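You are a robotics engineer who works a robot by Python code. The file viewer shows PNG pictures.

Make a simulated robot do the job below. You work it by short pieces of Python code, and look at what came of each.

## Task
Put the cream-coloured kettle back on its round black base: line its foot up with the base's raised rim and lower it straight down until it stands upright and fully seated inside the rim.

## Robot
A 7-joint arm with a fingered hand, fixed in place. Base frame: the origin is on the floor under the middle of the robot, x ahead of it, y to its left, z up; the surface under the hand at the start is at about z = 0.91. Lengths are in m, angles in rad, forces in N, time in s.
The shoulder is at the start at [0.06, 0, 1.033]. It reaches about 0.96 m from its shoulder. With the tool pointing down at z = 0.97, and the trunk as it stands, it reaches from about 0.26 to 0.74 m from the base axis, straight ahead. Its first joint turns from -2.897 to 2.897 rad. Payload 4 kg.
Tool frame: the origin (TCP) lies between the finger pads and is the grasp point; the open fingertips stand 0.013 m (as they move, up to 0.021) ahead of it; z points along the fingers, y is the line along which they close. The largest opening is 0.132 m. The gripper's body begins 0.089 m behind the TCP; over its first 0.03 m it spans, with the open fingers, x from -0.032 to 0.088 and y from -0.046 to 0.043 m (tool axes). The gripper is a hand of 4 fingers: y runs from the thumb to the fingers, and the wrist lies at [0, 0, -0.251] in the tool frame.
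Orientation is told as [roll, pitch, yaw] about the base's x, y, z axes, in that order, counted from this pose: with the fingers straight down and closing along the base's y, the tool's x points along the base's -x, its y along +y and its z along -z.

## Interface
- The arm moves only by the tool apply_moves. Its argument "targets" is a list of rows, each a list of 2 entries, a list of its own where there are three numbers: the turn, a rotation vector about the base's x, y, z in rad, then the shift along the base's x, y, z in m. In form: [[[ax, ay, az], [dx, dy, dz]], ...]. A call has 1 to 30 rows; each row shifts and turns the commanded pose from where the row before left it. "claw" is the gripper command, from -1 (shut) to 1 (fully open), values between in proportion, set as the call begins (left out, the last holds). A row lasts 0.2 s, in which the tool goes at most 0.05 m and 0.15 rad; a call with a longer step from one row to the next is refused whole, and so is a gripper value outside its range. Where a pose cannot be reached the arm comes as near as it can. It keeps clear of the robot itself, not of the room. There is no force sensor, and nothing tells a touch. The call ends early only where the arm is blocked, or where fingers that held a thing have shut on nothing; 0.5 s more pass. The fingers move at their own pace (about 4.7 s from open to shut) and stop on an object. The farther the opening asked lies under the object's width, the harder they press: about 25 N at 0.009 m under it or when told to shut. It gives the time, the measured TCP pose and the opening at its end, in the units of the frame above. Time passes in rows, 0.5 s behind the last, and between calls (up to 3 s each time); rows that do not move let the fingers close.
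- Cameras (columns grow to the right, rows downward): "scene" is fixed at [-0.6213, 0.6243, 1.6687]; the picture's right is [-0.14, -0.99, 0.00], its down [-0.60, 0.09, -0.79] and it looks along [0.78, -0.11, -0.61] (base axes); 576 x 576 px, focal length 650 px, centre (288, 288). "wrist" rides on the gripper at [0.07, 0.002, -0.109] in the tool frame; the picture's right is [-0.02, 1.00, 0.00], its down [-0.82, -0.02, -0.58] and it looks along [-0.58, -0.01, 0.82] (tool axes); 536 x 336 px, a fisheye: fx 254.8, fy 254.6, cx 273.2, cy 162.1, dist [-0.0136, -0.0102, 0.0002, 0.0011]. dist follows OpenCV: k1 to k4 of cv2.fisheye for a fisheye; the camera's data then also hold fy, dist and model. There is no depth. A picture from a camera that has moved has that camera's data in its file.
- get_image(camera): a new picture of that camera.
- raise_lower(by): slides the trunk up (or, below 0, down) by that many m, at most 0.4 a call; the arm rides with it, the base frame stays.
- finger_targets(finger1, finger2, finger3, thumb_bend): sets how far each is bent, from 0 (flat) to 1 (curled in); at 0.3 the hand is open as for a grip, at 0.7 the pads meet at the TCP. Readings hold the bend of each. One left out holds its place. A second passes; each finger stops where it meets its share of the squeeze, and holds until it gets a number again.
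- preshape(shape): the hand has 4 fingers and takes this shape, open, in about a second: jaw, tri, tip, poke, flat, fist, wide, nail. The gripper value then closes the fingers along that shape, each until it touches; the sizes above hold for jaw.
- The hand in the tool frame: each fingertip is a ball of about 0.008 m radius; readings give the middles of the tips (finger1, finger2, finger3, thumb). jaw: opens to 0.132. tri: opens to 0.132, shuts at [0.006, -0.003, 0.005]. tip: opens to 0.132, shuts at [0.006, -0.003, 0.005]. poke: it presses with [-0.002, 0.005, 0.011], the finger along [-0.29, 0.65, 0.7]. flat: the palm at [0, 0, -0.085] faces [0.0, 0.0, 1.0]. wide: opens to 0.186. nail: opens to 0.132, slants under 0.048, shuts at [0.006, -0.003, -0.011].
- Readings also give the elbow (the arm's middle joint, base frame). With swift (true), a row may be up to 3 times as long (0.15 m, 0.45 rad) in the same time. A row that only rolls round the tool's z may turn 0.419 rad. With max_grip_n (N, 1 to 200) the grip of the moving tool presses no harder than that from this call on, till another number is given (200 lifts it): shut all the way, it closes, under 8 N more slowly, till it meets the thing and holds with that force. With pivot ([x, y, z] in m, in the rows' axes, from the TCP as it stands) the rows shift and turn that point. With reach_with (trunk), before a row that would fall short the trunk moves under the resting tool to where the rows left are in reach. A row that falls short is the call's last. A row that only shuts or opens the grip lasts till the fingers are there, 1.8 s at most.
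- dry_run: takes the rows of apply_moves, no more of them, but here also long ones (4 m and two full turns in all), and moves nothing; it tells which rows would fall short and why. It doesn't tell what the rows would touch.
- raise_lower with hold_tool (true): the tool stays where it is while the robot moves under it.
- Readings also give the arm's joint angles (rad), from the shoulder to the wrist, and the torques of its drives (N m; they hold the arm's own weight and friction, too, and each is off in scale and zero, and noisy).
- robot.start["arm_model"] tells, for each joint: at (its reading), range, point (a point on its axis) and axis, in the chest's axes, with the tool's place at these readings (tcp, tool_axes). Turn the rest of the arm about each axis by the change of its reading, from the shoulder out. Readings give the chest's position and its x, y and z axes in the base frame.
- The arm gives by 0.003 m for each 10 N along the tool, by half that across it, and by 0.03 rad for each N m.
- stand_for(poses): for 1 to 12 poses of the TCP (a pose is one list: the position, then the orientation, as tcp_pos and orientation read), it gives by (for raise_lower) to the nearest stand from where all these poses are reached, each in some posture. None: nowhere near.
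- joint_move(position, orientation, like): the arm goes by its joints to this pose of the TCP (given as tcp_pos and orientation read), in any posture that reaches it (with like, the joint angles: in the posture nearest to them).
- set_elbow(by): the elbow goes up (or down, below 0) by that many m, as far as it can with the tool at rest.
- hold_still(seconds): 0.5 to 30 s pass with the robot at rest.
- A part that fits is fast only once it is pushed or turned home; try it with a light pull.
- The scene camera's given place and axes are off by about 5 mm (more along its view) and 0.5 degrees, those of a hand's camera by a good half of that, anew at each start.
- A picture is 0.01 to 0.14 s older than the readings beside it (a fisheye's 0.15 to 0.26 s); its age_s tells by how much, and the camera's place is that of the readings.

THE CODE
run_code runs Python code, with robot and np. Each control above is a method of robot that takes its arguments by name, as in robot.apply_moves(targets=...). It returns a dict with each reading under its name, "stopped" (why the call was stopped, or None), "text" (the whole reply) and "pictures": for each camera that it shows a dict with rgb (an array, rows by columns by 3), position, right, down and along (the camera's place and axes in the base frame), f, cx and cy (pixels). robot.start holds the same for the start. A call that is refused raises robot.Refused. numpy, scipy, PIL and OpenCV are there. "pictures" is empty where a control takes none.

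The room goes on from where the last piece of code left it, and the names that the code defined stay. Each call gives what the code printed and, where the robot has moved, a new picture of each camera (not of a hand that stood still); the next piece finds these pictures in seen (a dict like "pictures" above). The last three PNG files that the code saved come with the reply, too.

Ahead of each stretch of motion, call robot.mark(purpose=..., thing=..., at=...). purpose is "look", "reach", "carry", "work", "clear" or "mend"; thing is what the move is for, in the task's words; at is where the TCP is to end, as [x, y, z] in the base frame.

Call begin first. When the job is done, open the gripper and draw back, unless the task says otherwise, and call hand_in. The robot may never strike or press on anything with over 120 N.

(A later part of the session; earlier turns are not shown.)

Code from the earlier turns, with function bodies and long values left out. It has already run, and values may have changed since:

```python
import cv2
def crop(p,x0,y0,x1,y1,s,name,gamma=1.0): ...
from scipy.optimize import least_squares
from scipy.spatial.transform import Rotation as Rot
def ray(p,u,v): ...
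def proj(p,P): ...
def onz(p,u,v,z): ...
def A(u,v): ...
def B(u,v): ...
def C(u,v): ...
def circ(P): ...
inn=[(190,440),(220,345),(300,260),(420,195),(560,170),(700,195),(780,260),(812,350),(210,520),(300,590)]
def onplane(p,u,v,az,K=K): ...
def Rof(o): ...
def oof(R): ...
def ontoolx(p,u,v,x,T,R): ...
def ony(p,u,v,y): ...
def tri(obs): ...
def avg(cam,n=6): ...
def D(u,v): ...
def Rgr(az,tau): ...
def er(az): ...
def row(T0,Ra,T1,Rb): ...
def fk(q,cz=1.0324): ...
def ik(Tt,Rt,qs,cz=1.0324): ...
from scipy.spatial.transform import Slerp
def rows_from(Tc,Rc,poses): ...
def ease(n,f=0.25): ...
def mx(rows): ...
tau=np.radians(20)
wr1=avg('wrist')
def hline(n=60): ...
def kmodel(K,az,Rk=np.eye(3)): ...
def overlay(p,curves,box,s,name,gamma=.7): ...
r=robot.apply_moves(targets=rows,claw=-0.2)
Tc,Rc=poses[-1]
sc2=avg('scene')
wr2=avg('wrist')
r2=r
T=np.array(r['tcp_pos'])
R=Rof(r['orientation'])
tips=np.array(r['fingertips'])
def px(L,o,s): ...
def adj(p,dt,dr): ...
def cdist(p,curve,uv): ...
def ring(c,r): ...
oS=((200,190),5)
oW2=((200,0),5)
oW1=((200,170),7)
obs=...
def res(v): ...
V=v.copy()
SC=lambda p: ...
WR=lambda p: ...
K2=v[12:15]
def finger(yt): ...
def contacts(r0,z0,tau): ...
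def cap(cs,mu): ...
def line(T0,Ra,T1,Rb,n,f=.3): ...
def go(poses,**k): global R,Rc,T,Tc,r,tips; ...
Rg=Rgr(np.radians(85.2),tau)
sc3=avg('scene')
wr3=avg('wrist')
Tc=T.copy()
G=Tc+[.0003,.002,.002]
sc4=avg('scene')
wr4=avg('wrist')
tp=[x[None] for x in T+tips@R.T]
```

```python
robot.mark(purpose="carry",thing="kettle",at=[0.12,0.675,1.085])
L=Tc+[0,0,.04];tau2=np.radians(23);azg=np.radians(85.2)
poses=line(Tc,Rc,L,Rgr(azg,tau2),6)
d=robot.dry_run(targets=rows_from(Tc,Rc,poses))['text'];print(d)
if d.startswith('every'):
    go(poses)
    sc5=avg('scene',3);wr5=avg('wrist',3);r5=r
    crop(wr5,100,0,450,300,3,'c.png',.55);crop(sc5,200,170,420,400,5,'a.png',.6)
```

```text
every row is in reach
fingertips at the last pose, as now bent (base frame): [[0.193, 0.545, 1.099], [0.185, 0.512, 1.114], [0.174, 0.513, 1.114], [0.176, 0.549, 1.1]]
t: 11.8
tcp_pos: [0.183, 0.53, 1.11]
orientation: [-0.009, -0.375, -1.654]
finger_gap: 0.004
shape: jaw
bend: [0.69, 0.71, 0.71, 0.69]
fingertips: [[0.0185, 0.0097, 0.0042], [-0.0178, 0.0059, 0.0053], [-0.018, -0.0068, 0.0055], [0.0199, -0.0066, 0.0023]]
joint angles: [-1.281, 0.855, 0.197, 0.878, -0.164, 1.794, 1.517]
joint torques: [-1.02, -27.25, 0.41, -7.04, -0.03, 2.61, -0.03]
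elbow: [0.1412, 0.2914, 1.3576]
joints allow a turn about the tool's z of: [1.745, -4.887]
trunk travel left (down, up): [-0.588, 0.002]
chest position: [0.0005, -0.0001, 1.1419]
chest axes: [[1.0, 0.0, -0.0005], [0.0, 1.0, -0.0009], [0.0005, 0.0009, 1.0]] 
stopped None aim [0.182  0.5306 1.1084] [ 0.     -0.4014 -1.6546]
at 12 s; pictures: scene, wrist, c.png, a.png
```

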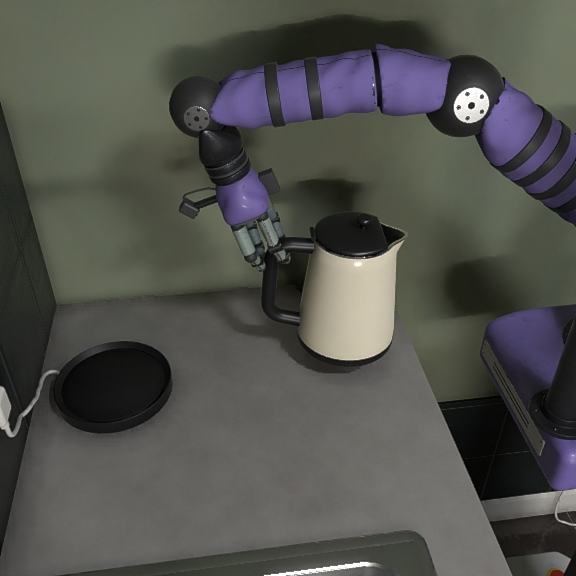

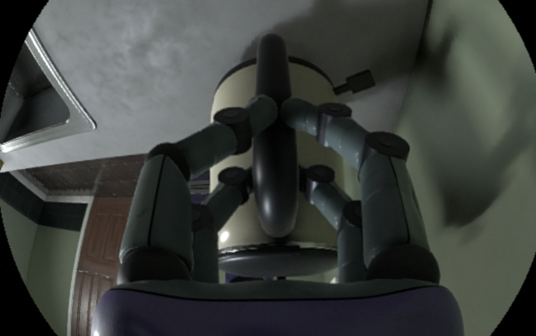

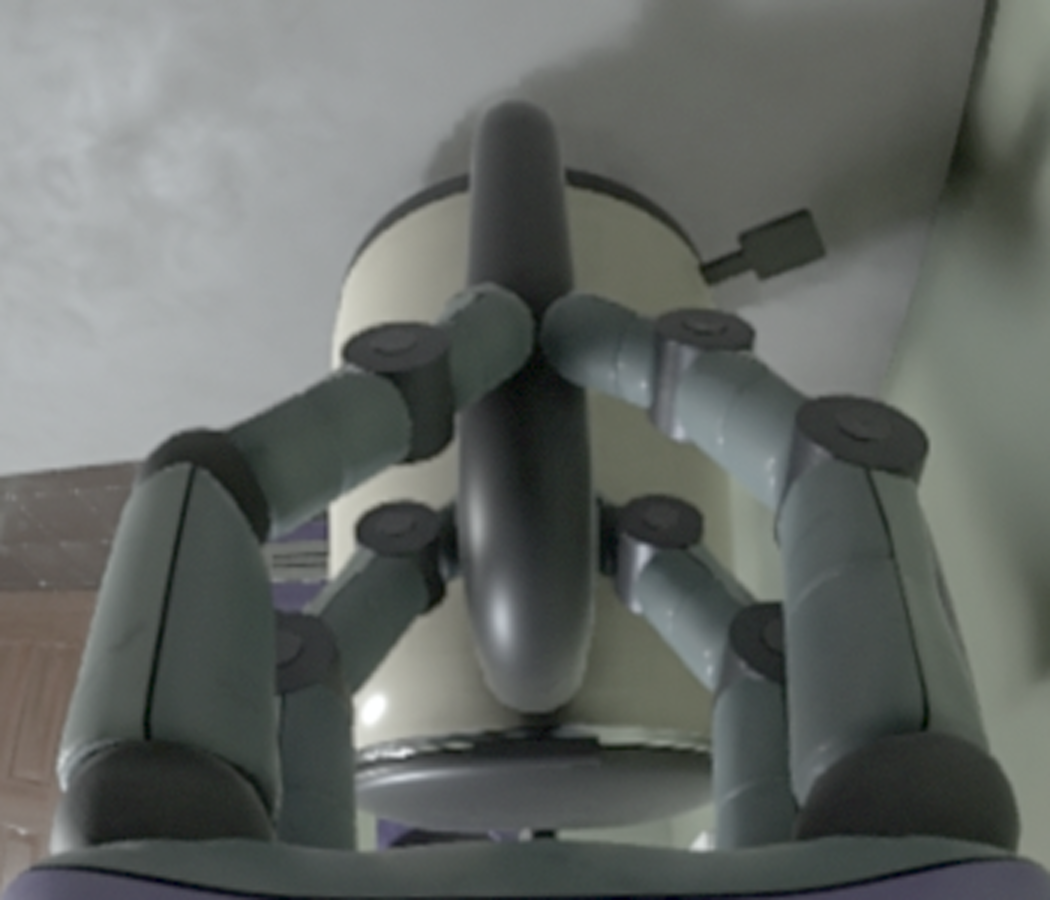

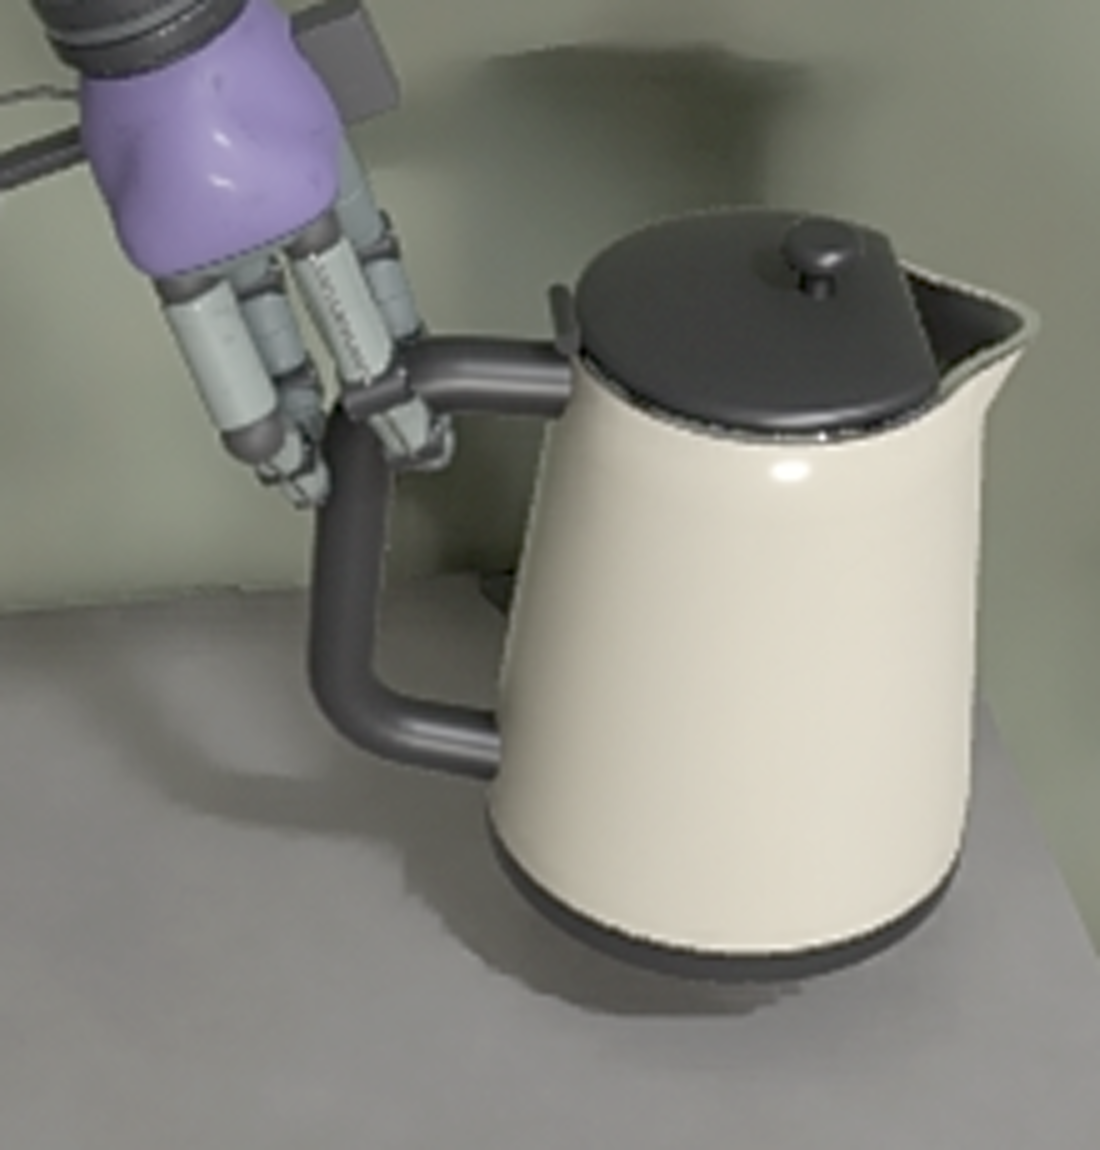

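```python
from scipy.ndimage import map_coordinates,gaussian_filter1d
def snap(p,uv,w=1.6):
    g=p['rgb'].astype(float).mean(2);uv=np.array(uv);out=[]
    gs=cv2.GaussianBlur(g,(0,0),.7);gy,gx=np.gradient(gs)
    Jxx,Jxy,Jyy=[cv2.GaussianBlur(a,(0,0),1.5) for a in (gx*gx,gx*gy,gy*gy)]
    for u,v_ in uv:
        i,j=int(round(v_)),int(round(u));a=.5*np.arctan2(2*Jxy[i,j],Jxx[i,j]-Jyy[i,j]);n=np.array([np.cos(a),np.sin(a)])
        s=np.arange(-4,4.01,.1);pr=map_coordinates(g,[v_+s*n[1],u+s*n[0]],order=3);d=np.abs(gaussian_filter1d(pr,4,order=1))
        pk=[k for k in range(1,len(s)-1) if d[k]>=d[k-1] and d[k]>=d[k+1] and abs(s[k])<=w]
        out.append(np.array([u,v_])+(n*s[min(pk,key=lambda k:abs(s[k]))] if pk else 0))
    return np.array(out)
oS5=((200,170),5);oC=((100,0),3)
def sil(p,Kk,Rk,side,r0,r1,h0=.03,h1=.17):
    o=Rk.T@(p['position']-Kk);k=(r1-r0)/(h1-h0);rr=r0+k*(o[2]-h0);a=np.arctan2(o[1],o[0])+side*np.arccos(rr/np.hypot(o[0],o[1]))
    h=np.linspace(0,.2,12);return Kk+np.c_[(r0+k*(h-h0))[:,None]*er(a)[:2],h]@Rk.T
def kres(views,Kk,Rk,m):
    rf,rb,hb,rl,hl,r0,r1=m[:7];pts_=dict(knob=[-m[7],0,m[8]],spout=[-m[9],0,m[10]],lev=m[11:14]);o=[]
    for p,ob in views:
        for k,uv in ob.items():
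            if k in('foot','band','lid'):
                c=dict(foot=ring([0,0,0],rf),band=ring([0,0,hb],rb),lid=ring([0,0,hl],rl))[k];o.append(cdist(p,Kk+c@Rk.T,uv)*(.6 if k=='lid' else 1))
            elif k in('s+','s-'): o.append(cdist(p,sil(p,Kk,Rk,1 if k=='s+' else -1,r0,r1),uv))
            else: o.append((proj(p,Kk+Rk@np.array(pts_[k]))-uv).ravel()*.7)
    return np.concatenate(o)/.4
def mk(p,o,**d): return {k.replace('sp_','s+').replace('sm_','s-'):(snap(p,px(u,*o),1.0) if len(u)>1 else px(u,*o)) for k,u in d.items()}
O2s=mk(sc2,oS,foot=[(520,875),(570,922),(650,957),(730,967),(820,955),(890,920),(935,872)],band=[(520,852),(570,897),(650,932),(730,942),(820,930),(890,896),(925,865)],lid=[(570,378),(620,415),(690,445),(770,456),(850,446),(700,220),(620,243),(570,283)],sm_=[(538,450),(511,630),(503,690)],sp_=[(962,450),(962,600),(960,740)],knob=[(798,262)],spout=[(1016,324)],lev=[(479,578)])
O2w=mk(wr2,oW2,foot=[(140,350),(185,292),(240,250),(290,228),(445,216),(500,229),(560,262)],band=[(185,310),(240,268),(290,247),(445,237),(500,249),(560,280),(610,326)],sp_=[(110,680),(108,740)],sm_=[(686,700),(687,750)],knob=[(407,1184)],lev=[(778,262)])
O3w=mk(wr3,oC,foot=[(380,232),(420,197),(465,177),(590,178),(640,198)],band=[(380,245),(420,211),(465,193),(590,194),(640,213),(685,252)],sp_=[(335,450),(333,640),(335,700)],sm_=[(741,440),(748,640),(747,680)],lev=[(817,215)])
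O1w=mk(wr1,oW1,foot=[(255,135),(320,102),(420,86),(520,105),(595,150)],band=[(255,155),(320,122),(420,110),(520,128),(595,173)],lid=[(260,672),(320,657),(480,661),(560,688)],sp_=[(185,310),(177,450),(171,530)],sm_=[(660,420),(654,520),(645,640)])
O5s=mk(sc5,oS5,foot=[(515,878),(570,933),(650,970),(740,982),(830,970),(900,936),(945,888)],band=[(520,862),(570,907),(650,944),(740,956),(830,944),(900,908),(935,878)],lid=[(590,372),(640,408),(710,435),(790,444),(870,437),(720,212),(640,233),(592,272)],sm_=[(546,440),(512,640),(505,690)],sp_=[(984,440),(978,600),(973,740)],knob=[(820,247)],spout=[(1041,319)],lev=[(481,580)])
O5w=mk(wr5,oC,foot=[(370,235),(410,197),(460,175),(575,169),(630,188),(675,224)],band=[(375,243),(415,210),(460,191),(575,186),(630,205),(675,240)],sp_=[(329,560),(330,630)],sm_=[(733,460),(736,500)],lev=[(808,209)])
def Rk_(a,t=(0,0)): return Rot.from_rotvec([t[0],t[1],0]).as_matrix()@Rot.from_rotvec([0,0,a]).as_matrix()
T2=np.array(r2['tcp_pos']);R2=Rof(r2['orientation']);tips2=np.array(r2['fingertips'])
def res2(v):
    s=lambda p:adj(p,v[0:3],v[3:6]);w=lambda p,i:adj(adj(p,v[6:9],v[9:12]),v[32+6*i:35+6*i],v[35+6*i:38+6*i])
    tp=tips2.copy();tp[:,1]-=v[30]*np.sign(tp[:,1]);tp[:,2]+=v[31];TP=T2+tp@R2.T
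    return np.r_[kres([(s(sc2),O2s),(w(wr2,0),O2w),(w(wr3,1),O3w),(w(wr1,2),O1w)],v[12:15],Rk_(v[15]),v[16:30]),
      (proj(s(sc2),TP)-obs['tipS']).ravel(),(proj(adj(wr2,v[6:9],v[9:12]),TP)-obs['tipW']).ravel()*.6,
      v[0:3]/[.004,.004,.008],v[3:6]/.007,v[6:9]/[.0025,.0025,.004],v[9:12]/.004,(v[14]-.91)/.004,(v[30]-.001)/.002,v[31]/.003,v[32:]/np.tile([.0005]*3+[.0015]*3,3)]
v0=np.r_[V[:12],K2,azg,.077,.078,.01,.06,.193,.077,.063,.012,.218,.079,.194,.075,-.1,.018,.001,.002,np.zeros(18)]
f=least_squares(res2,v0,x_scale=.01,loss='soft_l1');V=f.x;print(V[:32],np.degrees(V[15]));print(f.fun.round(1))
M=V[16:30];K2=V[12:15]
def kfit(views,K0,a0):
    f=least_squares(lambda x:kres(views,x[:3],Rk_(x[3],x[4:]),M),np.r_[K0,a0,0,0],x_scale=.01,loss='soft_l1');x=f.x
    print('kettle',x[:3],'az',np.degrees(x[3]),'tilt xy',np.degrees(x[4:]),'res',f.fun.round(1));return x[:3],Rk_(x[3],x[4:])
K5,Rk5=kfit([(SC(sc5),O5s),(WR(wr5),O5w)],K2+[0,0,.04],azg)
oB=((30,320),6)
crop(sc2,30,320,200,450,6,'b.png',0.5)
botp=snap(sc2,px([(240,625),(300,655),(375,675),(450,681),(525,673),(600,655),(660,630),(720,595),(780,540),(820,490)],*oB))
rimp=snap(sc2,px([(200,290),(240,248),(280,213),(340,180),(400,155),(480,133),(560,125),(630,131),(700,150),(755,180),(800,220),(833,280)],*oB))
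rimf=px([(143,420),(820,430),(720,535),(600,595),(450,618),(300,598),(190,525)],*oB);innp=px(inn,*oB)
zt=K2[2];s=SC(sc2)
g=least_squares(lambda x:np.r_[cdist(s,ring([x[0],x[1],zt],x[2]),botp),cdist(s,ring([x[0],x[1],x[3]],x[4]),np.r_[rimp,rimf]),cdist(s,ring([x[0],x[1],x[5]],x[6]),innp)],[.134,.794,.09,.931,.089,.922,.08]);BX=g.x;print('base',BX,g.fun.round(1))
overlay(s,[ring([*BX[:2],zt],BX[2]),ring([*BX[:2],BX[3]],BX[4]),ring([*BX[:2],BX[5]],BX[6])],(30,320,200,450),6,'b.png',.5)
```

```text
[-0.0032  0.0002  0.0055  0.0028  0.0047 -0.0072 -0.0025  0.0015 -0.0034  0.0007  0.0003  0.0026  0.1735  0.4115  0.9098  1.4027  0.0771  0.0776  0.0132  0.0634  0.1951  0.0782  0.0623  0.0102
  0.2209  0.0776  0.2002  0.0827 -0.0962  0.0209  0.0008  0.001 ] 80.37153165799562
[-1.6 -0.8 -0.4  0.1  0.6  0.5  0.1 -1.8 -0.7  0.2  0.6  0.7  0.5  0.4  0.4  1.4 -0.6 -0.6  0.7 -0.4 -0.8  0.8 -0.7 -1.6 -2.1 -1.8 -0.6  0.2 -0.   0.   0.   0.   0.9 -1.3 -1.8  0.3  0.1  0.2 -0.5
 -0.1  0.6 -0.1 -0.1  0.2  0.2 -1.1 -1.5  0.1  0.5 -0.   1.  -1.7 -0.1  0.   0.  -0.7  0.8 -1.6 -1.9  0.3  2.   0.5 -4.  -4.   1.9  0.4  3.9  0.2 -0.1  1.   5.1 -0.4 -0.  -0.3 -0.1  0.3  0.6 -0.3
  0.5  0.3 -0.1  0.4 -0.2  0.1 -0.5 -0.  -0.6 -0.5 -0.1 -0.1 -0.8 -1.8 -0.2  1.6  1.9  0.4  0.5  0.2  0.9 -0.1 -1.  -0.  -0.8  0.1  0.4  0.4 -0.6  0.4  0.  -0.9  0.1 -0.8  0.   0.7  0.4  0.7 -1.
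 -1.   0.6 -0.9  0.2  0.1  0.6 -0.1 -0.1  0.3 -0.4  0.6  0.2 -0.8 -0.3 -0.1  0.5 -0.3 -0.4  0.3  0.7  0.2 -0.2 -0.1  0.1  0.5 -0.3  0.2]
kettle [0.1706 0.4113 0.9515] az 80.78571363845342 tilt xy [0.5363 0.0662] res [ 1.2 -2.4 -1.2 -1.2  0.1  1.1  1.8 -3.7 -2.4 -1.2 -2.   0.7  5.1  5.4 -0.6 -0.6 -1.1 -0.8  0.2  0.5 -0.2  3.7  3.5  0.2 -0.6 -1.2  1.5  3.7 -0.6 -0.1  0.1 -2.2  1.   2.4 -0.9  0.1  1.4  1.2  0.8
  2.2 -0.7  0.5  1.2  1.   0.2  6.   0.9  2.8  2.7  2.9  2.  -0.4]
base [0.1369 0.7895 0.0908 0.9296 0.0892 0.9209 0.0801] [-0.2 -0.5 -0.3 -0.1 -0.1  0.1  0.   0.2  0.4  0.4  1.2 -0.3 -0.3 -0.3 -0.6 -0.5 -0.4 -0.1 -0.1 -0.2  1.7 -0.1 -0.4 -0.9 -1.  -0.8  0.4  0.7  1.2  0.2  0.4  0.4 -0.2 -0.5 -0.5  0.4  0.4 -0.5 -0.2]
at 12 s; pictures: b.png
```

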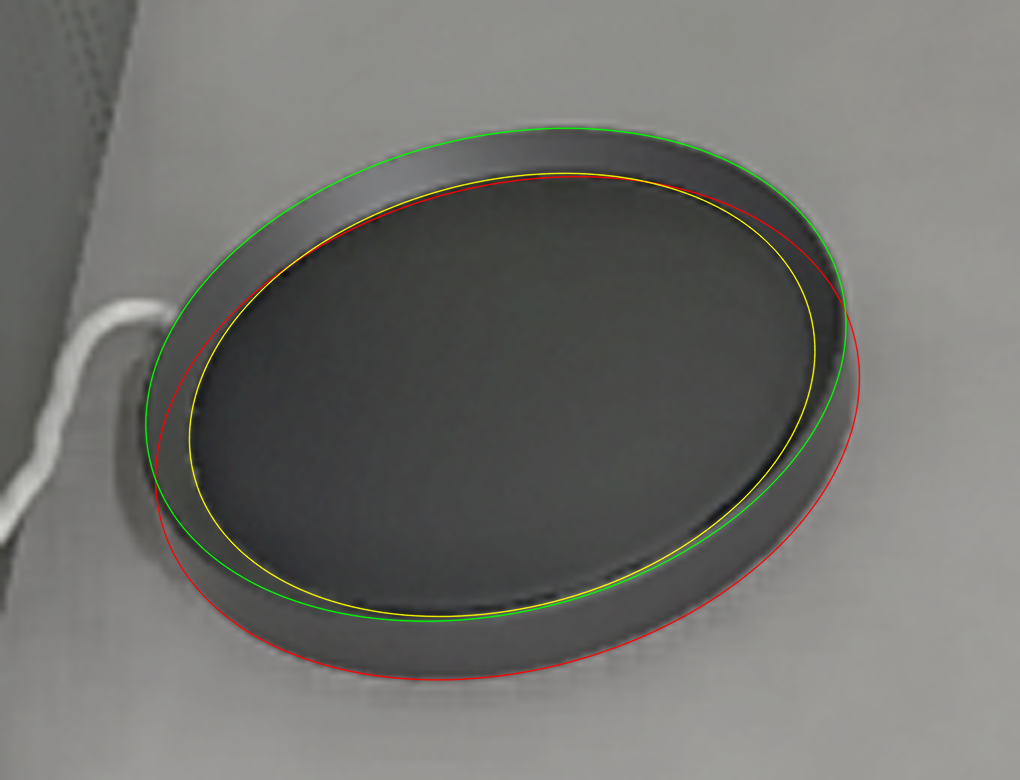

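```python
Tc=T.copy();off=K5-T
Kt=np.array([BX[0],BX[1],.955]);dA=np.radians(160)
poses=[]
for s in ease(28):
    Q=Rot.from_rotvec([0,0,dA*s]).as_matrix()@Rot.from_rotvec([-np.radians(.6)*s,0,0]).as_matrix()
    Kp=K5+(Kt-K5)*s+[0,0,.012*np.sin(np.pi*s**1.5)]
    poses.append((Kp-Q@off,Q@Rc))
rows=rows_from(Tc,Rc,poses);print(mx(rows))
print([round(np.linalg.norm(a-.251*b[:,2]-[.06,0,1.142]),3) for a,b in poses])
d=robot.dry_run(targets=rows)['text'];print(d)
```

```text
(np.float64(0.1329784004349483), np.float64(0.019990018246861193))
[np.float64(0.672), np.float64(0.675), np.float64(0.68), np.float64(0.686), np.float64(0.693), np.float64(0.7), np.float64(0.708), np.float64(0.713), np.float64(0.716), np.float64(0.717), np.float64(0.716), np.float64(0.713), np.float64(0.708), np.float64(0.701), np.float64(0.693), np.float64(0.684), np.float64(0.673), np.float64(0.662), np.float64(0.652), np.float64(0.642), np.float64(0.633), np.float64(0.627), np.float64(0.623), np.float64(0.622), np.float64(0.621), np.float64(0.622), np.float64(0.623), np.float64(0.623)]
would fall short: row 8 (row 8: joint 6 at its end (1 is at the shoulder); short by 0.02 m and 0.14 rad; another posture of the arm reaches the last pose; with reach_with the robot looks for a place from which the rows are in reach)
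fingertips at the last pose, as now bent (base frame): [[0.068, 0.673, 1.101], [0.085, 0.701, 1.115], [0.097, 0.695, 1.115], [0.082, 0.663, 1.102]]
at 12 s; pictures: scene, wrist
```

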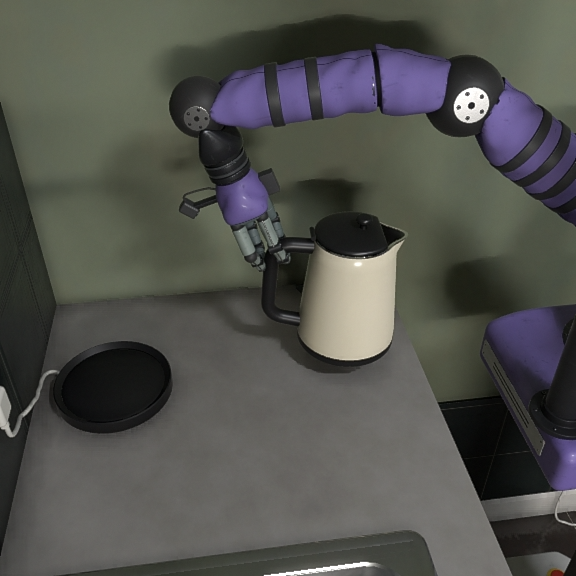

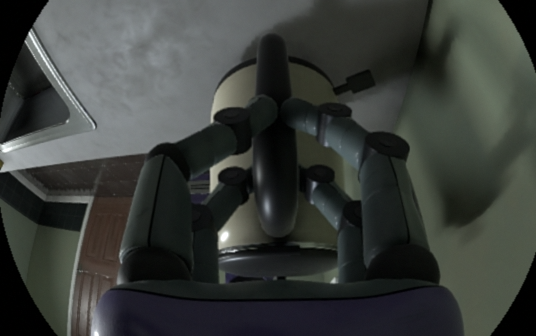

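```python
poses=[]
for s in ease(28):
    Q=Rot.from_rotvec([0,0,dA*s]).as_matrix()@Rot.from_rotvec([-np.radians(.6)*s,0,0]).as_matrix()
    u=s**1.8
    Kp=K5+(Kt-K5)*u+[0.02*np.sin(np.pi*s),0,.010*np.sin(np.pi*u)]
    poses.append((Kp-Q@off,Q@Rc))
rows=rows_from(Tc,Rc,poses);print(mx(rows))
dd=np.array([np.linalg.norm(a-.251*b[:,2]-[.06,0,1.142]) for a,b in poses]);print(dd)
d=robot.dry_run(targets=rows)['text'];print(d)
if d.startswith('every') and dd.max()<.68:
    robot.mark(purpose="carry",thing="kettle",at=(poses[-1][0]-[0,0,.034]).tolist())
    go(poses)
    sc6=avg('scene',4);wr6=avg('wrist',4);r6=r
    crop(wr6,160,0,400,280,4,'c.png',.55);crop(sc6,0,220,220,450,5,'a.png',.6)
```

```text
(np.float64(0.1329784004349483), np.float64(0.016078027450033505))
[0.6713 0.6709 0.6701 0.669  0.6674 0.6651 0.6619 0.6577 0.6528 0.6473 0.6412 0.6347 0.6278 0.6207 0.6137 0.607  0.6008 0.5957 0.592  0.5902 0.591  0.5945 0.6    0.6065 0.6128 0.6181 0.6216 0.6228]
every row is in reach
fingertips at the last pose, as now bent (base frame): [[0.068, 0.673, 1.101], [0.085, 0.701, 1.115], [0.097, 0.695, 1.115], [0.082, 0.663, 1.102]]
t: 18.3
tcp_pos: [0.0824, 0.6778, 1.1116]
orientation: [-0.008, -0.403, 1.141]
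finger_gap: 0.0036
shape: jaw
bend: [0.69, 0.71, 0.71, 0.69]
fingertips: [[0.0185, 0.0097, 0.0042], [-0.0178, 0.0059, 0.0053], [-0.018, -0.0062, 0.0051], [0.0201, -0.0077, 0.0042]]
joint angles: [-1.201, 0.791, 0.78, 1.192, -0.862, 1.094, -0.668]
joint torques: [-1.05, -28.94, 5.81, -11.49, -2.24, -2.31, 0.05]
elbow: [0.1366, 0.2702, 1.3829]
joints allow a turn about the tool's z of: [4.189, -2.443]
trunk travel left (down, up): [-0.588, 0.002]
chest position: [-0.0001, 0.0012, 1.14]
chest axes: [[1.0, 0.0, -0.0003], [0.0, 1.0, -0.0012], [0.0003, 0.0012, 1.0]] 
stopped None aim [0.0841 0.6807 1.1123] [ 0.001  -0.4119  1.1376]
at 18 s; pictures: scene, wrist, c.png, a.png
```

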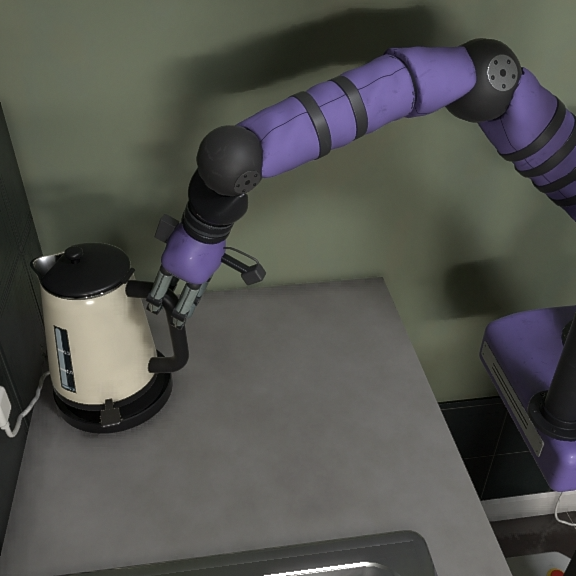

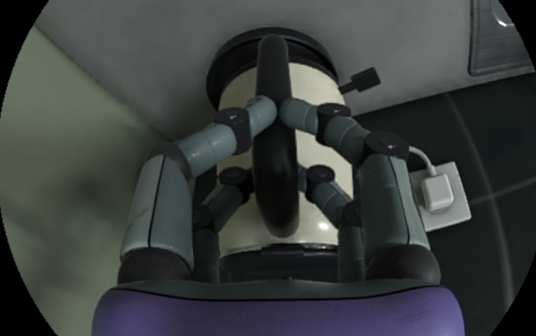

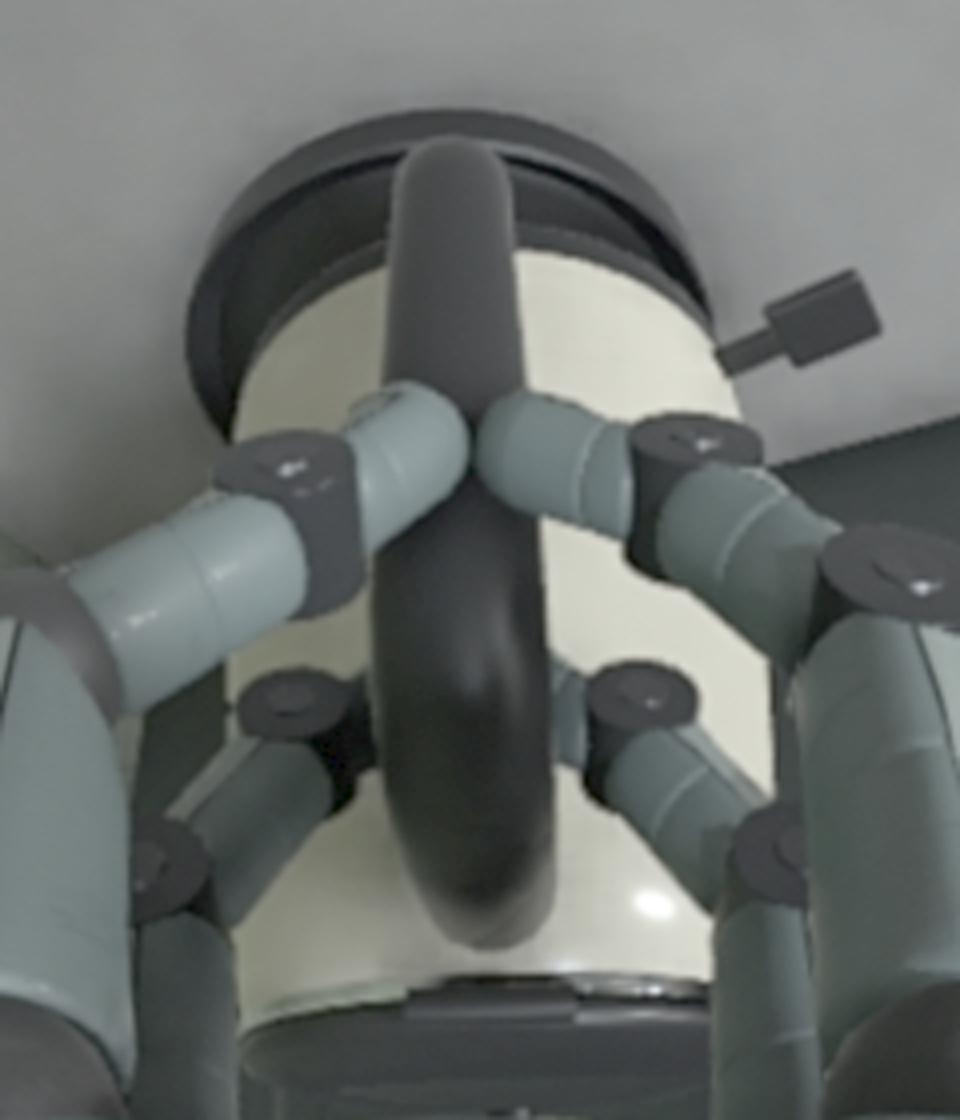

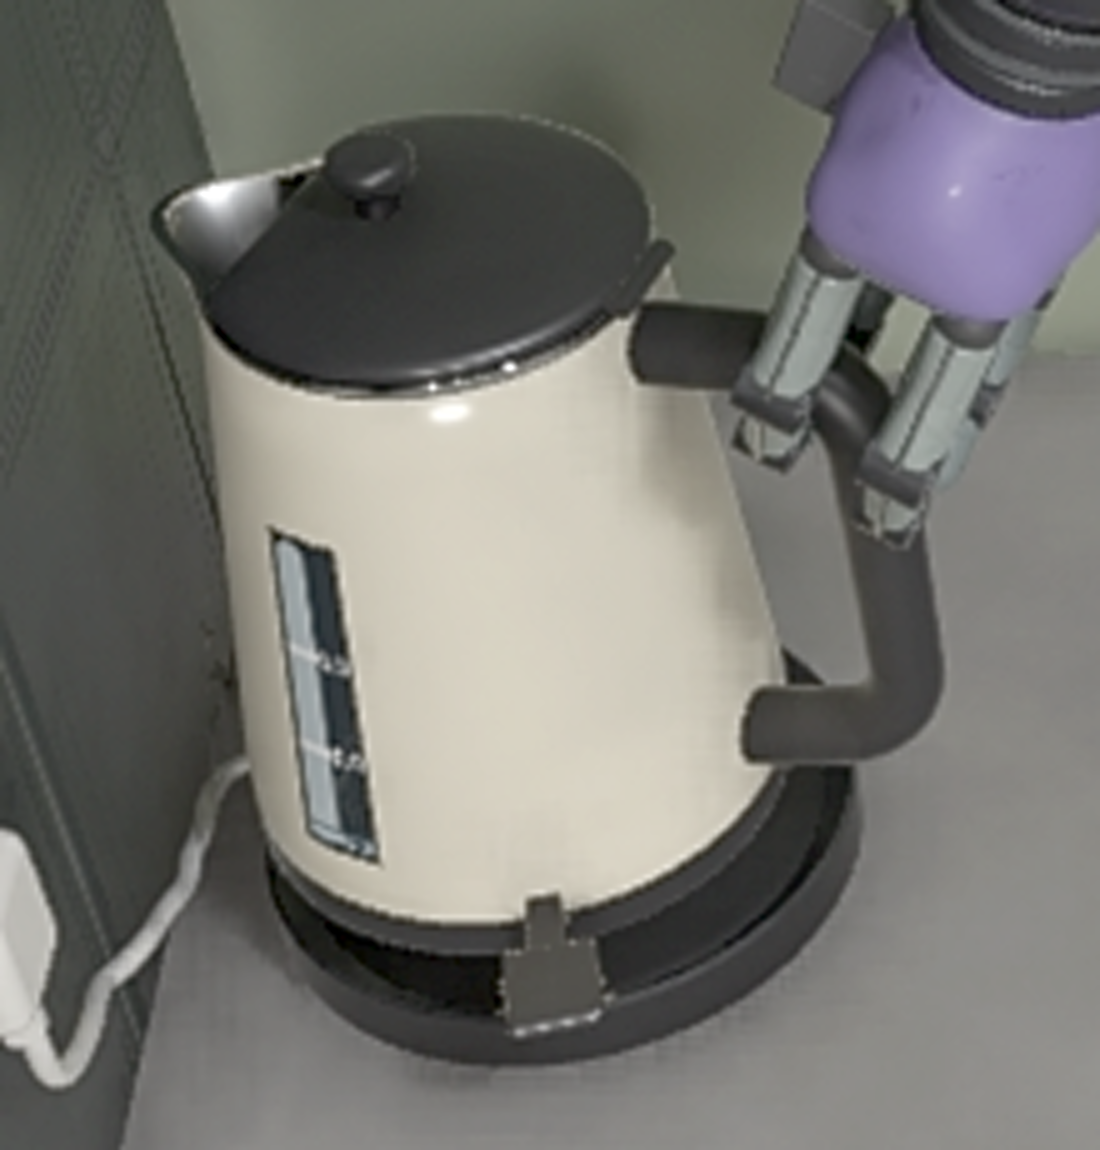

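```python
oS6=((0,220),5);oW6=((160,0),4)
O6s=mk(sc6,oS6,foot=[(310,912),(370,944),(440,955),(490,954),(620,922),(690,885),(750,835)],band=[(280,860),(320,893),(380,915),(440,923),(500,921),(600,899),(680,861),(750,805)],lid=[(235,357),(290,387),(360,398),(550,361),(600,331),(450,113),(530,120),(600,150),(640,195)],sm_=[(210,420),(225,560),(240,700)],sp_=[(712,410),(745,520),(778,630)],knob=[(371,166)])
O6w=mk(wr6,oW6,foot=[(300,280),(340,256),(375,241),(530,229),(580,239),(630,262)],band=[(262,346),(300,308),(340,282),(375,267),(530,251),(580,261),(630,282),(680,317)],sp_=[(226,680),(227,720)],sm_=[(771,690),(774,760)],lev=[(853,268)])
botw=snap(wr6,px([(240,195),(280,160),(330,131),(390,113),(450,108),(510,115),(570,136),(620,170),(660,210)],*oW6),1.)
rimw=snap(wr6,px([(186,350),(195,390),(212,420),(188,310)],*oW6),1.)
rimw2=px([(260,200),(310,168),(370,148),(520,148),(580,172),(640,213),(690,275)],*oW6)
def res3(x):
    v=x[:50];y=x[50:]
    s=adj(sc6,v[0:3],v[3:6]);w=adj(adj(wr6,v[6:9],v[9:12]),y[13:16],y[16:19]);zt=v[14];b=y[6:13]
    return np.r_[res2(v),kres([(s,O6s),(w,O6w)],y[:3],Rk_(y[3],y[4:6]),v[16:30]),
      cdist(s,ring([b[0],b[1],zt],b[2]),botp)/.4,cdist(s,ring([b[0],b[1],b[3]],b[4]),np.r_[rimp,rimf])/.6,cdist(s,ring([b[0],b[1],b[5]],b[6]),innp)/.6,
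      cdist(w,ring([b[0],b[1],zt],b[2]),botw)/.4,cdist(w,ring([b[0],b[1],b[3]],b[4]),np.r_[rimw,rimw2])/.7,y[13:19]/np.array([.0007]*3+[.002]*3)]
x0=np.r_[V,Kt,V[15]+dA,0,0,BX,np.zeros(6)]
f=least_squares(res3,x0,x_scale=.01,loss='soft_l1',max_nfev=40);y=f.x[50:];Vn=f.x[:50]
print(Vn[:32]);print('kettle',y[:3],np.degrees(y[3:6]),'base',y[6:13],y[13:]);print(f.fun[144:].round(1))
kfit([(SC(sc6),O6s),(WR(wr6),O6w)],Kt,V[15]+dA)
s=adj(sc6,Vn[0:3],Vn[3:6]);w=adj(adj(wr6,Vn[6:9],Vn[9:12]),y[13:16],y[16:19]);b=y[6:13];m=Vn[16:30];K6=y[:3];Rk6=Rk_(y[3],y[4:6])
cv=[ring([*b[:2],Vn[14]],b[2]),ring([*b[:2],b[3]],b[4])]+[K6+c@Rk6.T for c in (ring([0,0,0],m[0]),ring([0,0,m[2]],m[1]),ring([0,0,m[4]],m[3]))]
overlay(s,cv,(0,220,220,450),5,'a.png',.6);overlay(w,cv,(160,0,400,280),4,'c.png',.6)
```

```text
[-0.0084 -0.0019  0.0087 -0.      0.0102  0.0028 -0.0026  0.0016 -0.004   0.0048  0.0018  0.0051  0.1738  0.4117  0.9078  1.3961  0.0777  0.0792  0.0148  0.0619  0.1948  0.0782  0.0626  0.0117
  0.2207  0.0784  0.1993  0.0825 -0.0977  0.0189  0.0005  0.0019]
kettle [0.1306 0.7964 0.958 ] [242.9696   1.7668  -1.7144] base [0.1401 0.7899 0.0885 0.9302 0.089  0.9214 0.0798] [ 0.0005  0.0003 -0.0002  0.0003  0.002   0.0011]
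[-4.6 -4.7 -0.7 -0.1  4.4  2.7  1.  -4.4 -3.4 -1.   1.3  1.5  0.8  0.5 -0.7  1.8  0.8 -0.1 -0.3  0.6 -0.8 -0.6  1.   2.4 -1.9 -2.  -2.   0.1 -0.7 -0.2  0.6 -1.1 -4.2 -1.6 -2.2  0.9  1.7  2.8 -0.4
  1.5 -1.2  1.1 -0.3 -0.6 -1.6  0.6  0.6 -0.   1.3  0.2 -0.2  0.1 -1.5 -1.4 -0.6  0.   0.1  0.3 -0.2  0.  -0.1 -0.7  2.1 -0.3 -0.4 -0.3 -0.8 -0.6 -0.4  0.  -0.  -0.2  2.7 -0.6 -0.4 -2.1 -2.1 -1.6
  0.6  1.4  2.4  0.4  0.7  0.6 -0.3 -0.7 -0.9  0.4  0.1 -0.6 -0.1  0.1  0.7  0.9  0.5  0.1 -1.  -1.3  2.4  1.7  0.2  0.2  0.5  0.2 -0.  -0.7 -0.6 -0.6  0.7  1.3  0.4  0.6  0.5 -0.3  0.2  1.   0.6]
kettle [0.1318 0.7983 0.953 ] az 242.68595998228997 tilt xy [ 1.5847 -1.2227] res [-6.1 -6.5 -2.8 -2.3  1.9  0.1 -1.8 -6.5 -5.2 -2.6 -0.4 -0.2 -1.1 -1.6 -3.6  2.3  1.1 -0.  -0.1  0.9 -1.  -0.7  1.1  3.  -0.6 -1.2 -1.9 -2.  -2.9 -2.5  2.7 -0.4 -4.2 -0.4 -0.5  3.8  4.7  5.7 -2.7
  1.4  0.1  3.1  2.8  2.4  0.9  2.1 -3.  -3.5  3.6  3.4 -0.9  0.4]
at 18 s; pictures: a.png, c.png
```

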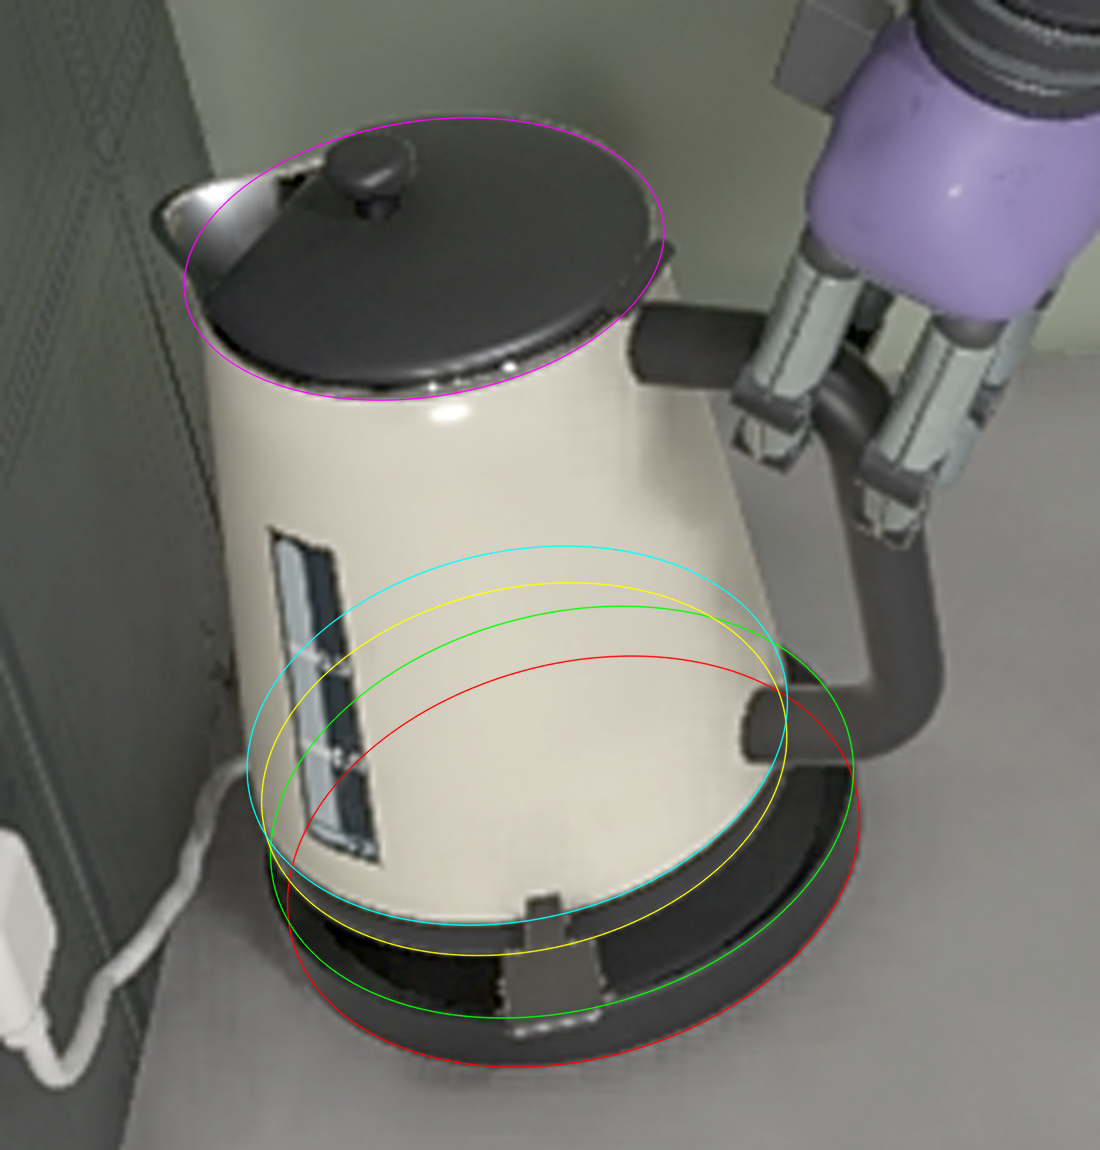

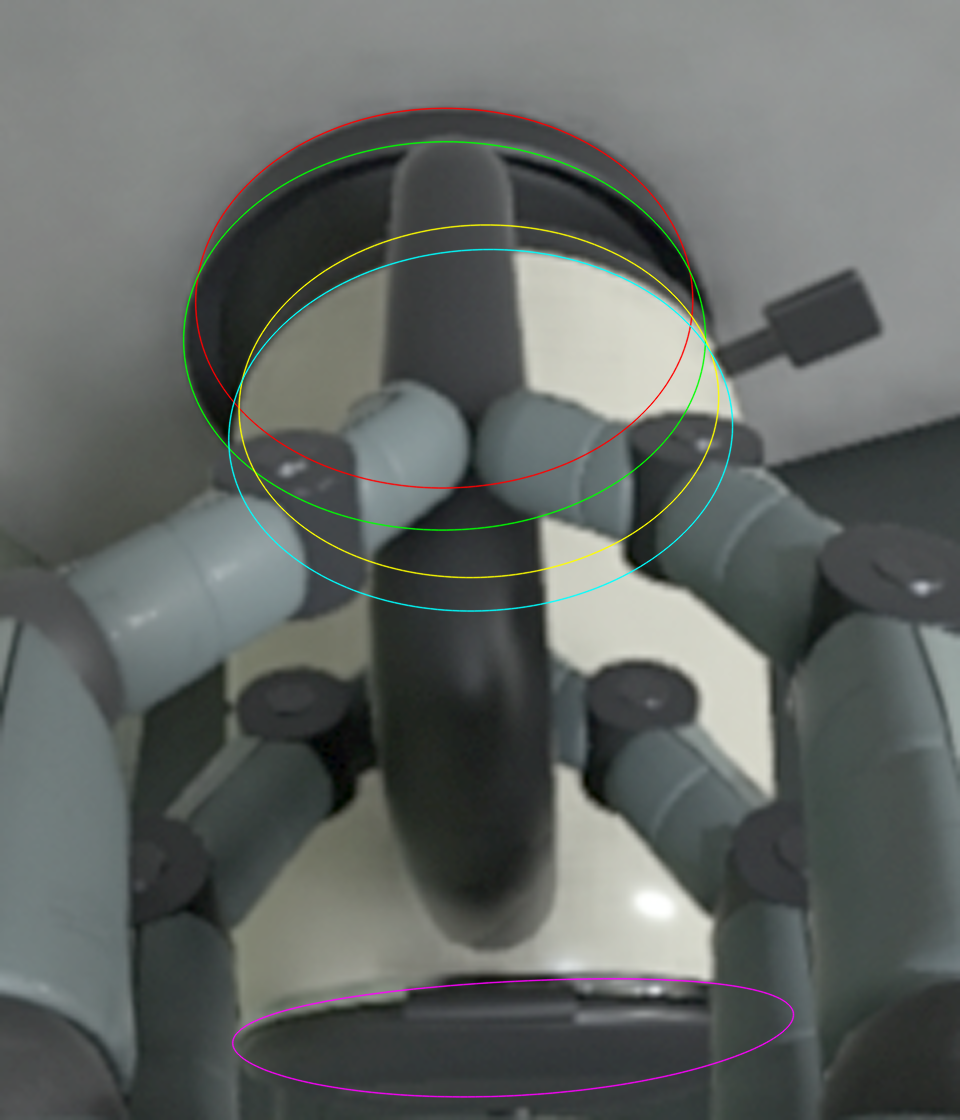

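```python
V=Vn;M=V[16:30];BX=y[6:13].copy()
Q=Rot.from_rotvec(np.radians([-1.4,1.2,0])).as_matrix()
Tc=T.copy();Kt=np.array([BX[0]-.0005,BX[1]-.0003,.946]);Tn=Kt+Q@(T-K6);print(Tn-T)
go(line(Tc,Rc,Tn,Q@Rc,4))
sc7=avg('scene',4);wr7=avg('wrist',4);r7=r
def show(scp,wrp,Kk,Rk):
    cv=[ring([*BX[:2],V[14]],BX[2]),ring([*BX[:2],BX[3]],BX[4])]+[Kk+c@Rk.T for c in (ring([0,0,0],M[0]),ring([0,0,M[2]],M[1]),ring([0,0,M[4]],M[3]))]
    overlay(SC(scp),cv,(0,220,220,450),5,'a.png',.6);overlay(WR(wrp),cv,(160,0,400,280),4,'c.png',.6)
show(sc7,wr7,Kt,Rk_(y[3]))
```

```text
[ 0.0123 -0.003  -0.0082]
t: 19.8
tcp_pos: [0.0952, 0.6761, 1.103]
orientation: [0.007, -0.379, 1.136]
finger_gap: 0.0032
shape: jaw
bend: [0.69, 0.71, 0.71, 0.69]
fingertips: [[0.0185, 0.0097, 0.0042], [-0.0177, 0.0064, 0.0037], [-0.018, -0.0062, 0.0051], [0.0201, -0.0077, 0.0042]]
joint angles: [-1.168, 0.796, 0.782, 1.201, -0.833, 1.08, -0.7]
joint torques: [-0.11, -29.44, 6.16, -12.11, -2.18, -2.21, 0.05]
elbow: [0.1458, 0.2681, 1.3781]
joints allow a turn about the tool's z of: [4.189, -2.443]
trunk travel left (down, up): [-0.584, 0.006]
chest position: [0.0001, 0.0013, 1.1389]
chest axes: [[1.0, 0.0, -0.0002], [0.0, 1.0, -0.0015], [0.0002, 0.0015, 1.0]] 
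stopped None aim [0.0947 0.6748 1.1034] [ 0.0104 -0.3809  1.1339]
at 20 s; pictures: scene, wrist, a.png, c.png
```

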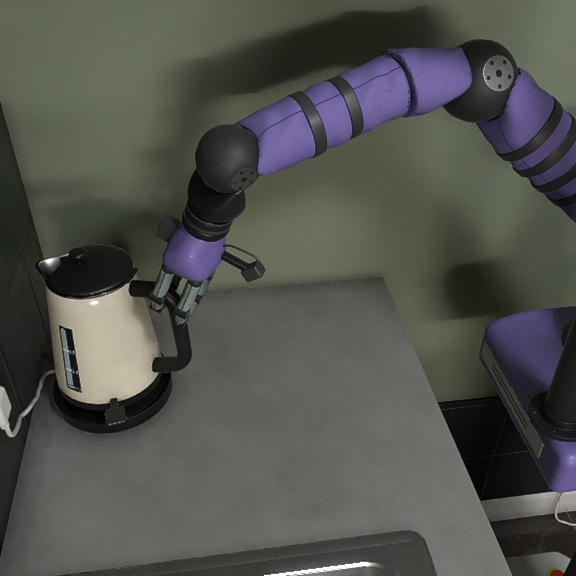

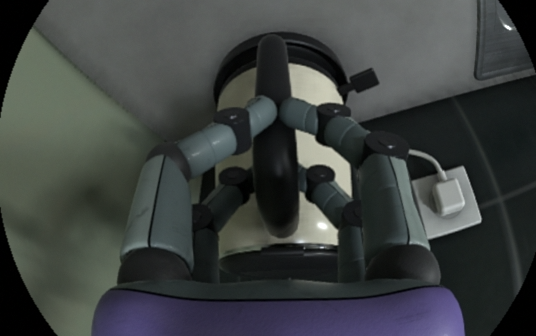

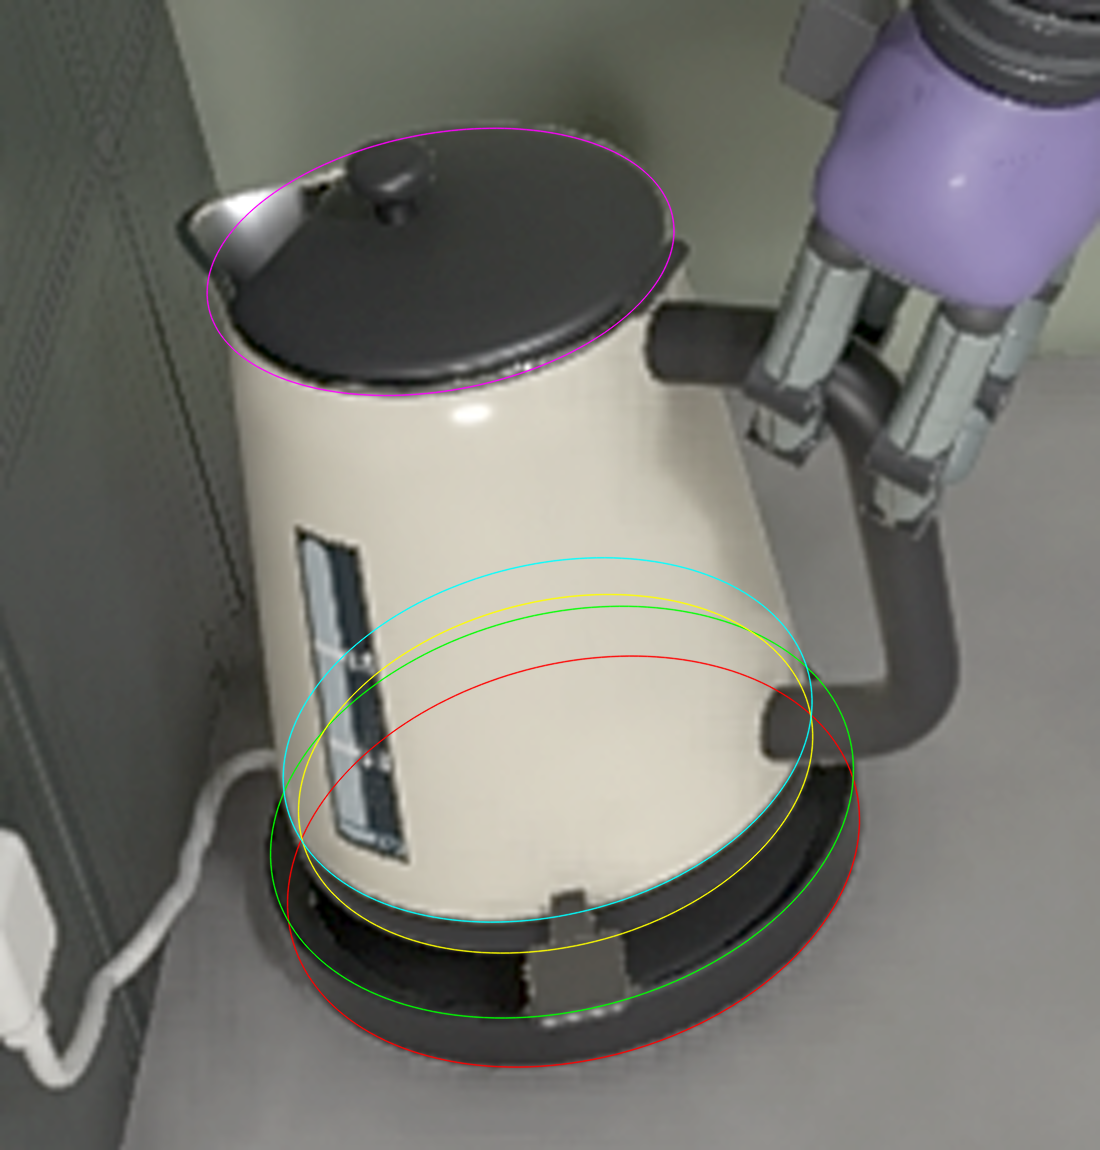

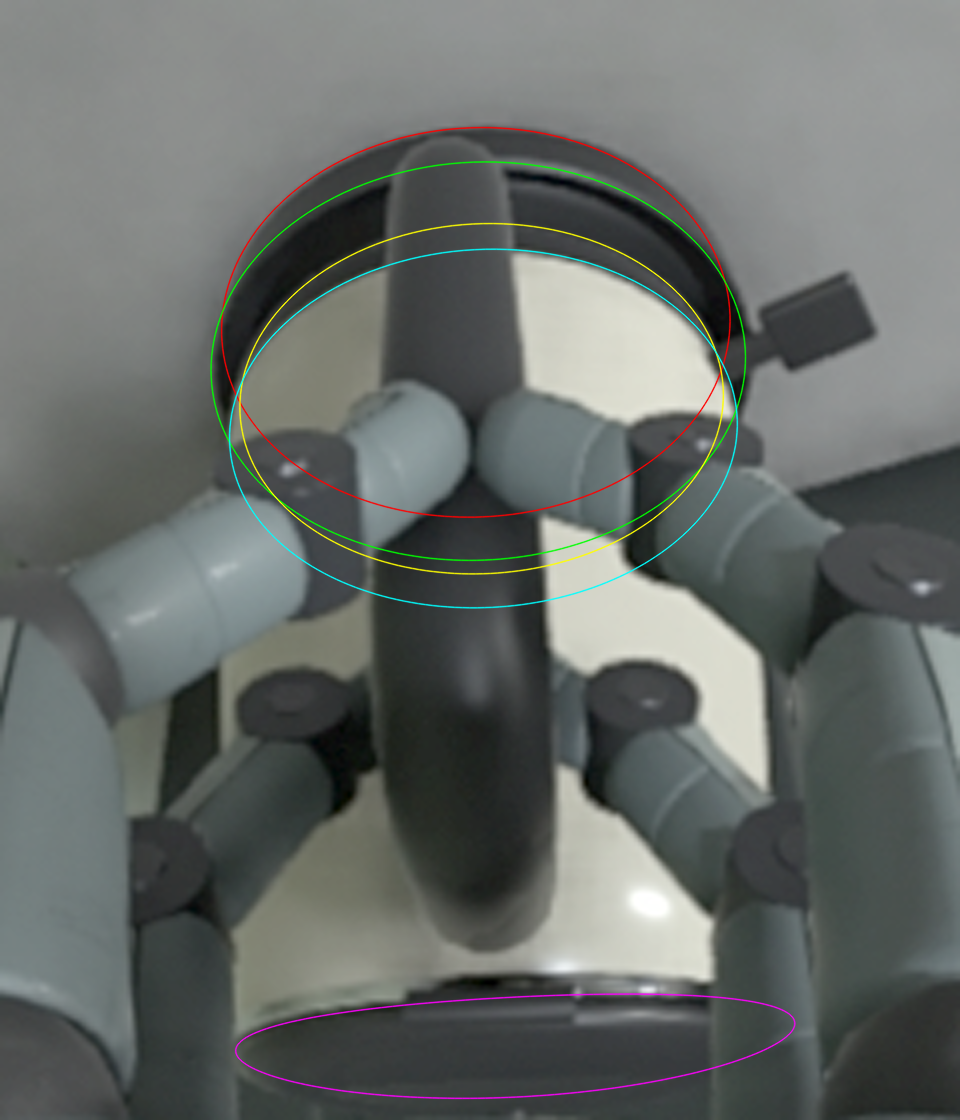

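```python
Tn=Tc+[0,0,-.026]
robot.mark(purpose="carry",thing="kettle",at=Tn.tolist())
go(line(Tc,Rc,Tn,Rc,7,.4))
sc8=avg('scene',4);wr8=avg('wrist',4);r8=r
show(sc8,wr8,np.array([BX[0],BX[1],BX[5]]),Rk_(y[3]))
```

```text
t: 21.7
tcp_pos: [0.0933, 0.6735, 1.0801]
orientation: [0.012, -0.386, 1.133]
finger_gap: 0.0037
shape: jaw
bend: [0.69, 0.71, 0.71, 0.69]
fingertips: [[0.0185, 0.0097, 0.0042], [-0.0179, 0.0054, 0.0035], [-0.0177, -0.0062, 0.0046], [0.0201, -0.0077, 0.0042]]
joint angles: [-1.164, 0.805, 0.763, 1.253, -0.853, 1.019, -0.663]
joint torques: [-0.16, -22.73, 4.0, -7.97, -1.49, -1.81, 0.03]
elbow: [0.1507, 0.2735, 1.3741]
joints allow a turn about the tool's z of: [4.189, -2.443]
trunk travel left (down, up): [-0.584, 0.006]
chest position: [0.0009, 0.0, 1.139]
chest axes: [[1.0, 0.0, -0.0001], [0.0, 1.0, -0.0004], [0.0001, 0.0004, 1.0]] 
stopped None aim [0.0947 0.6748 1.0774] [ 0.0104 -0.3809  1.1339]
at 22 s; pictures: scene, wrist, a.png, c.png
```

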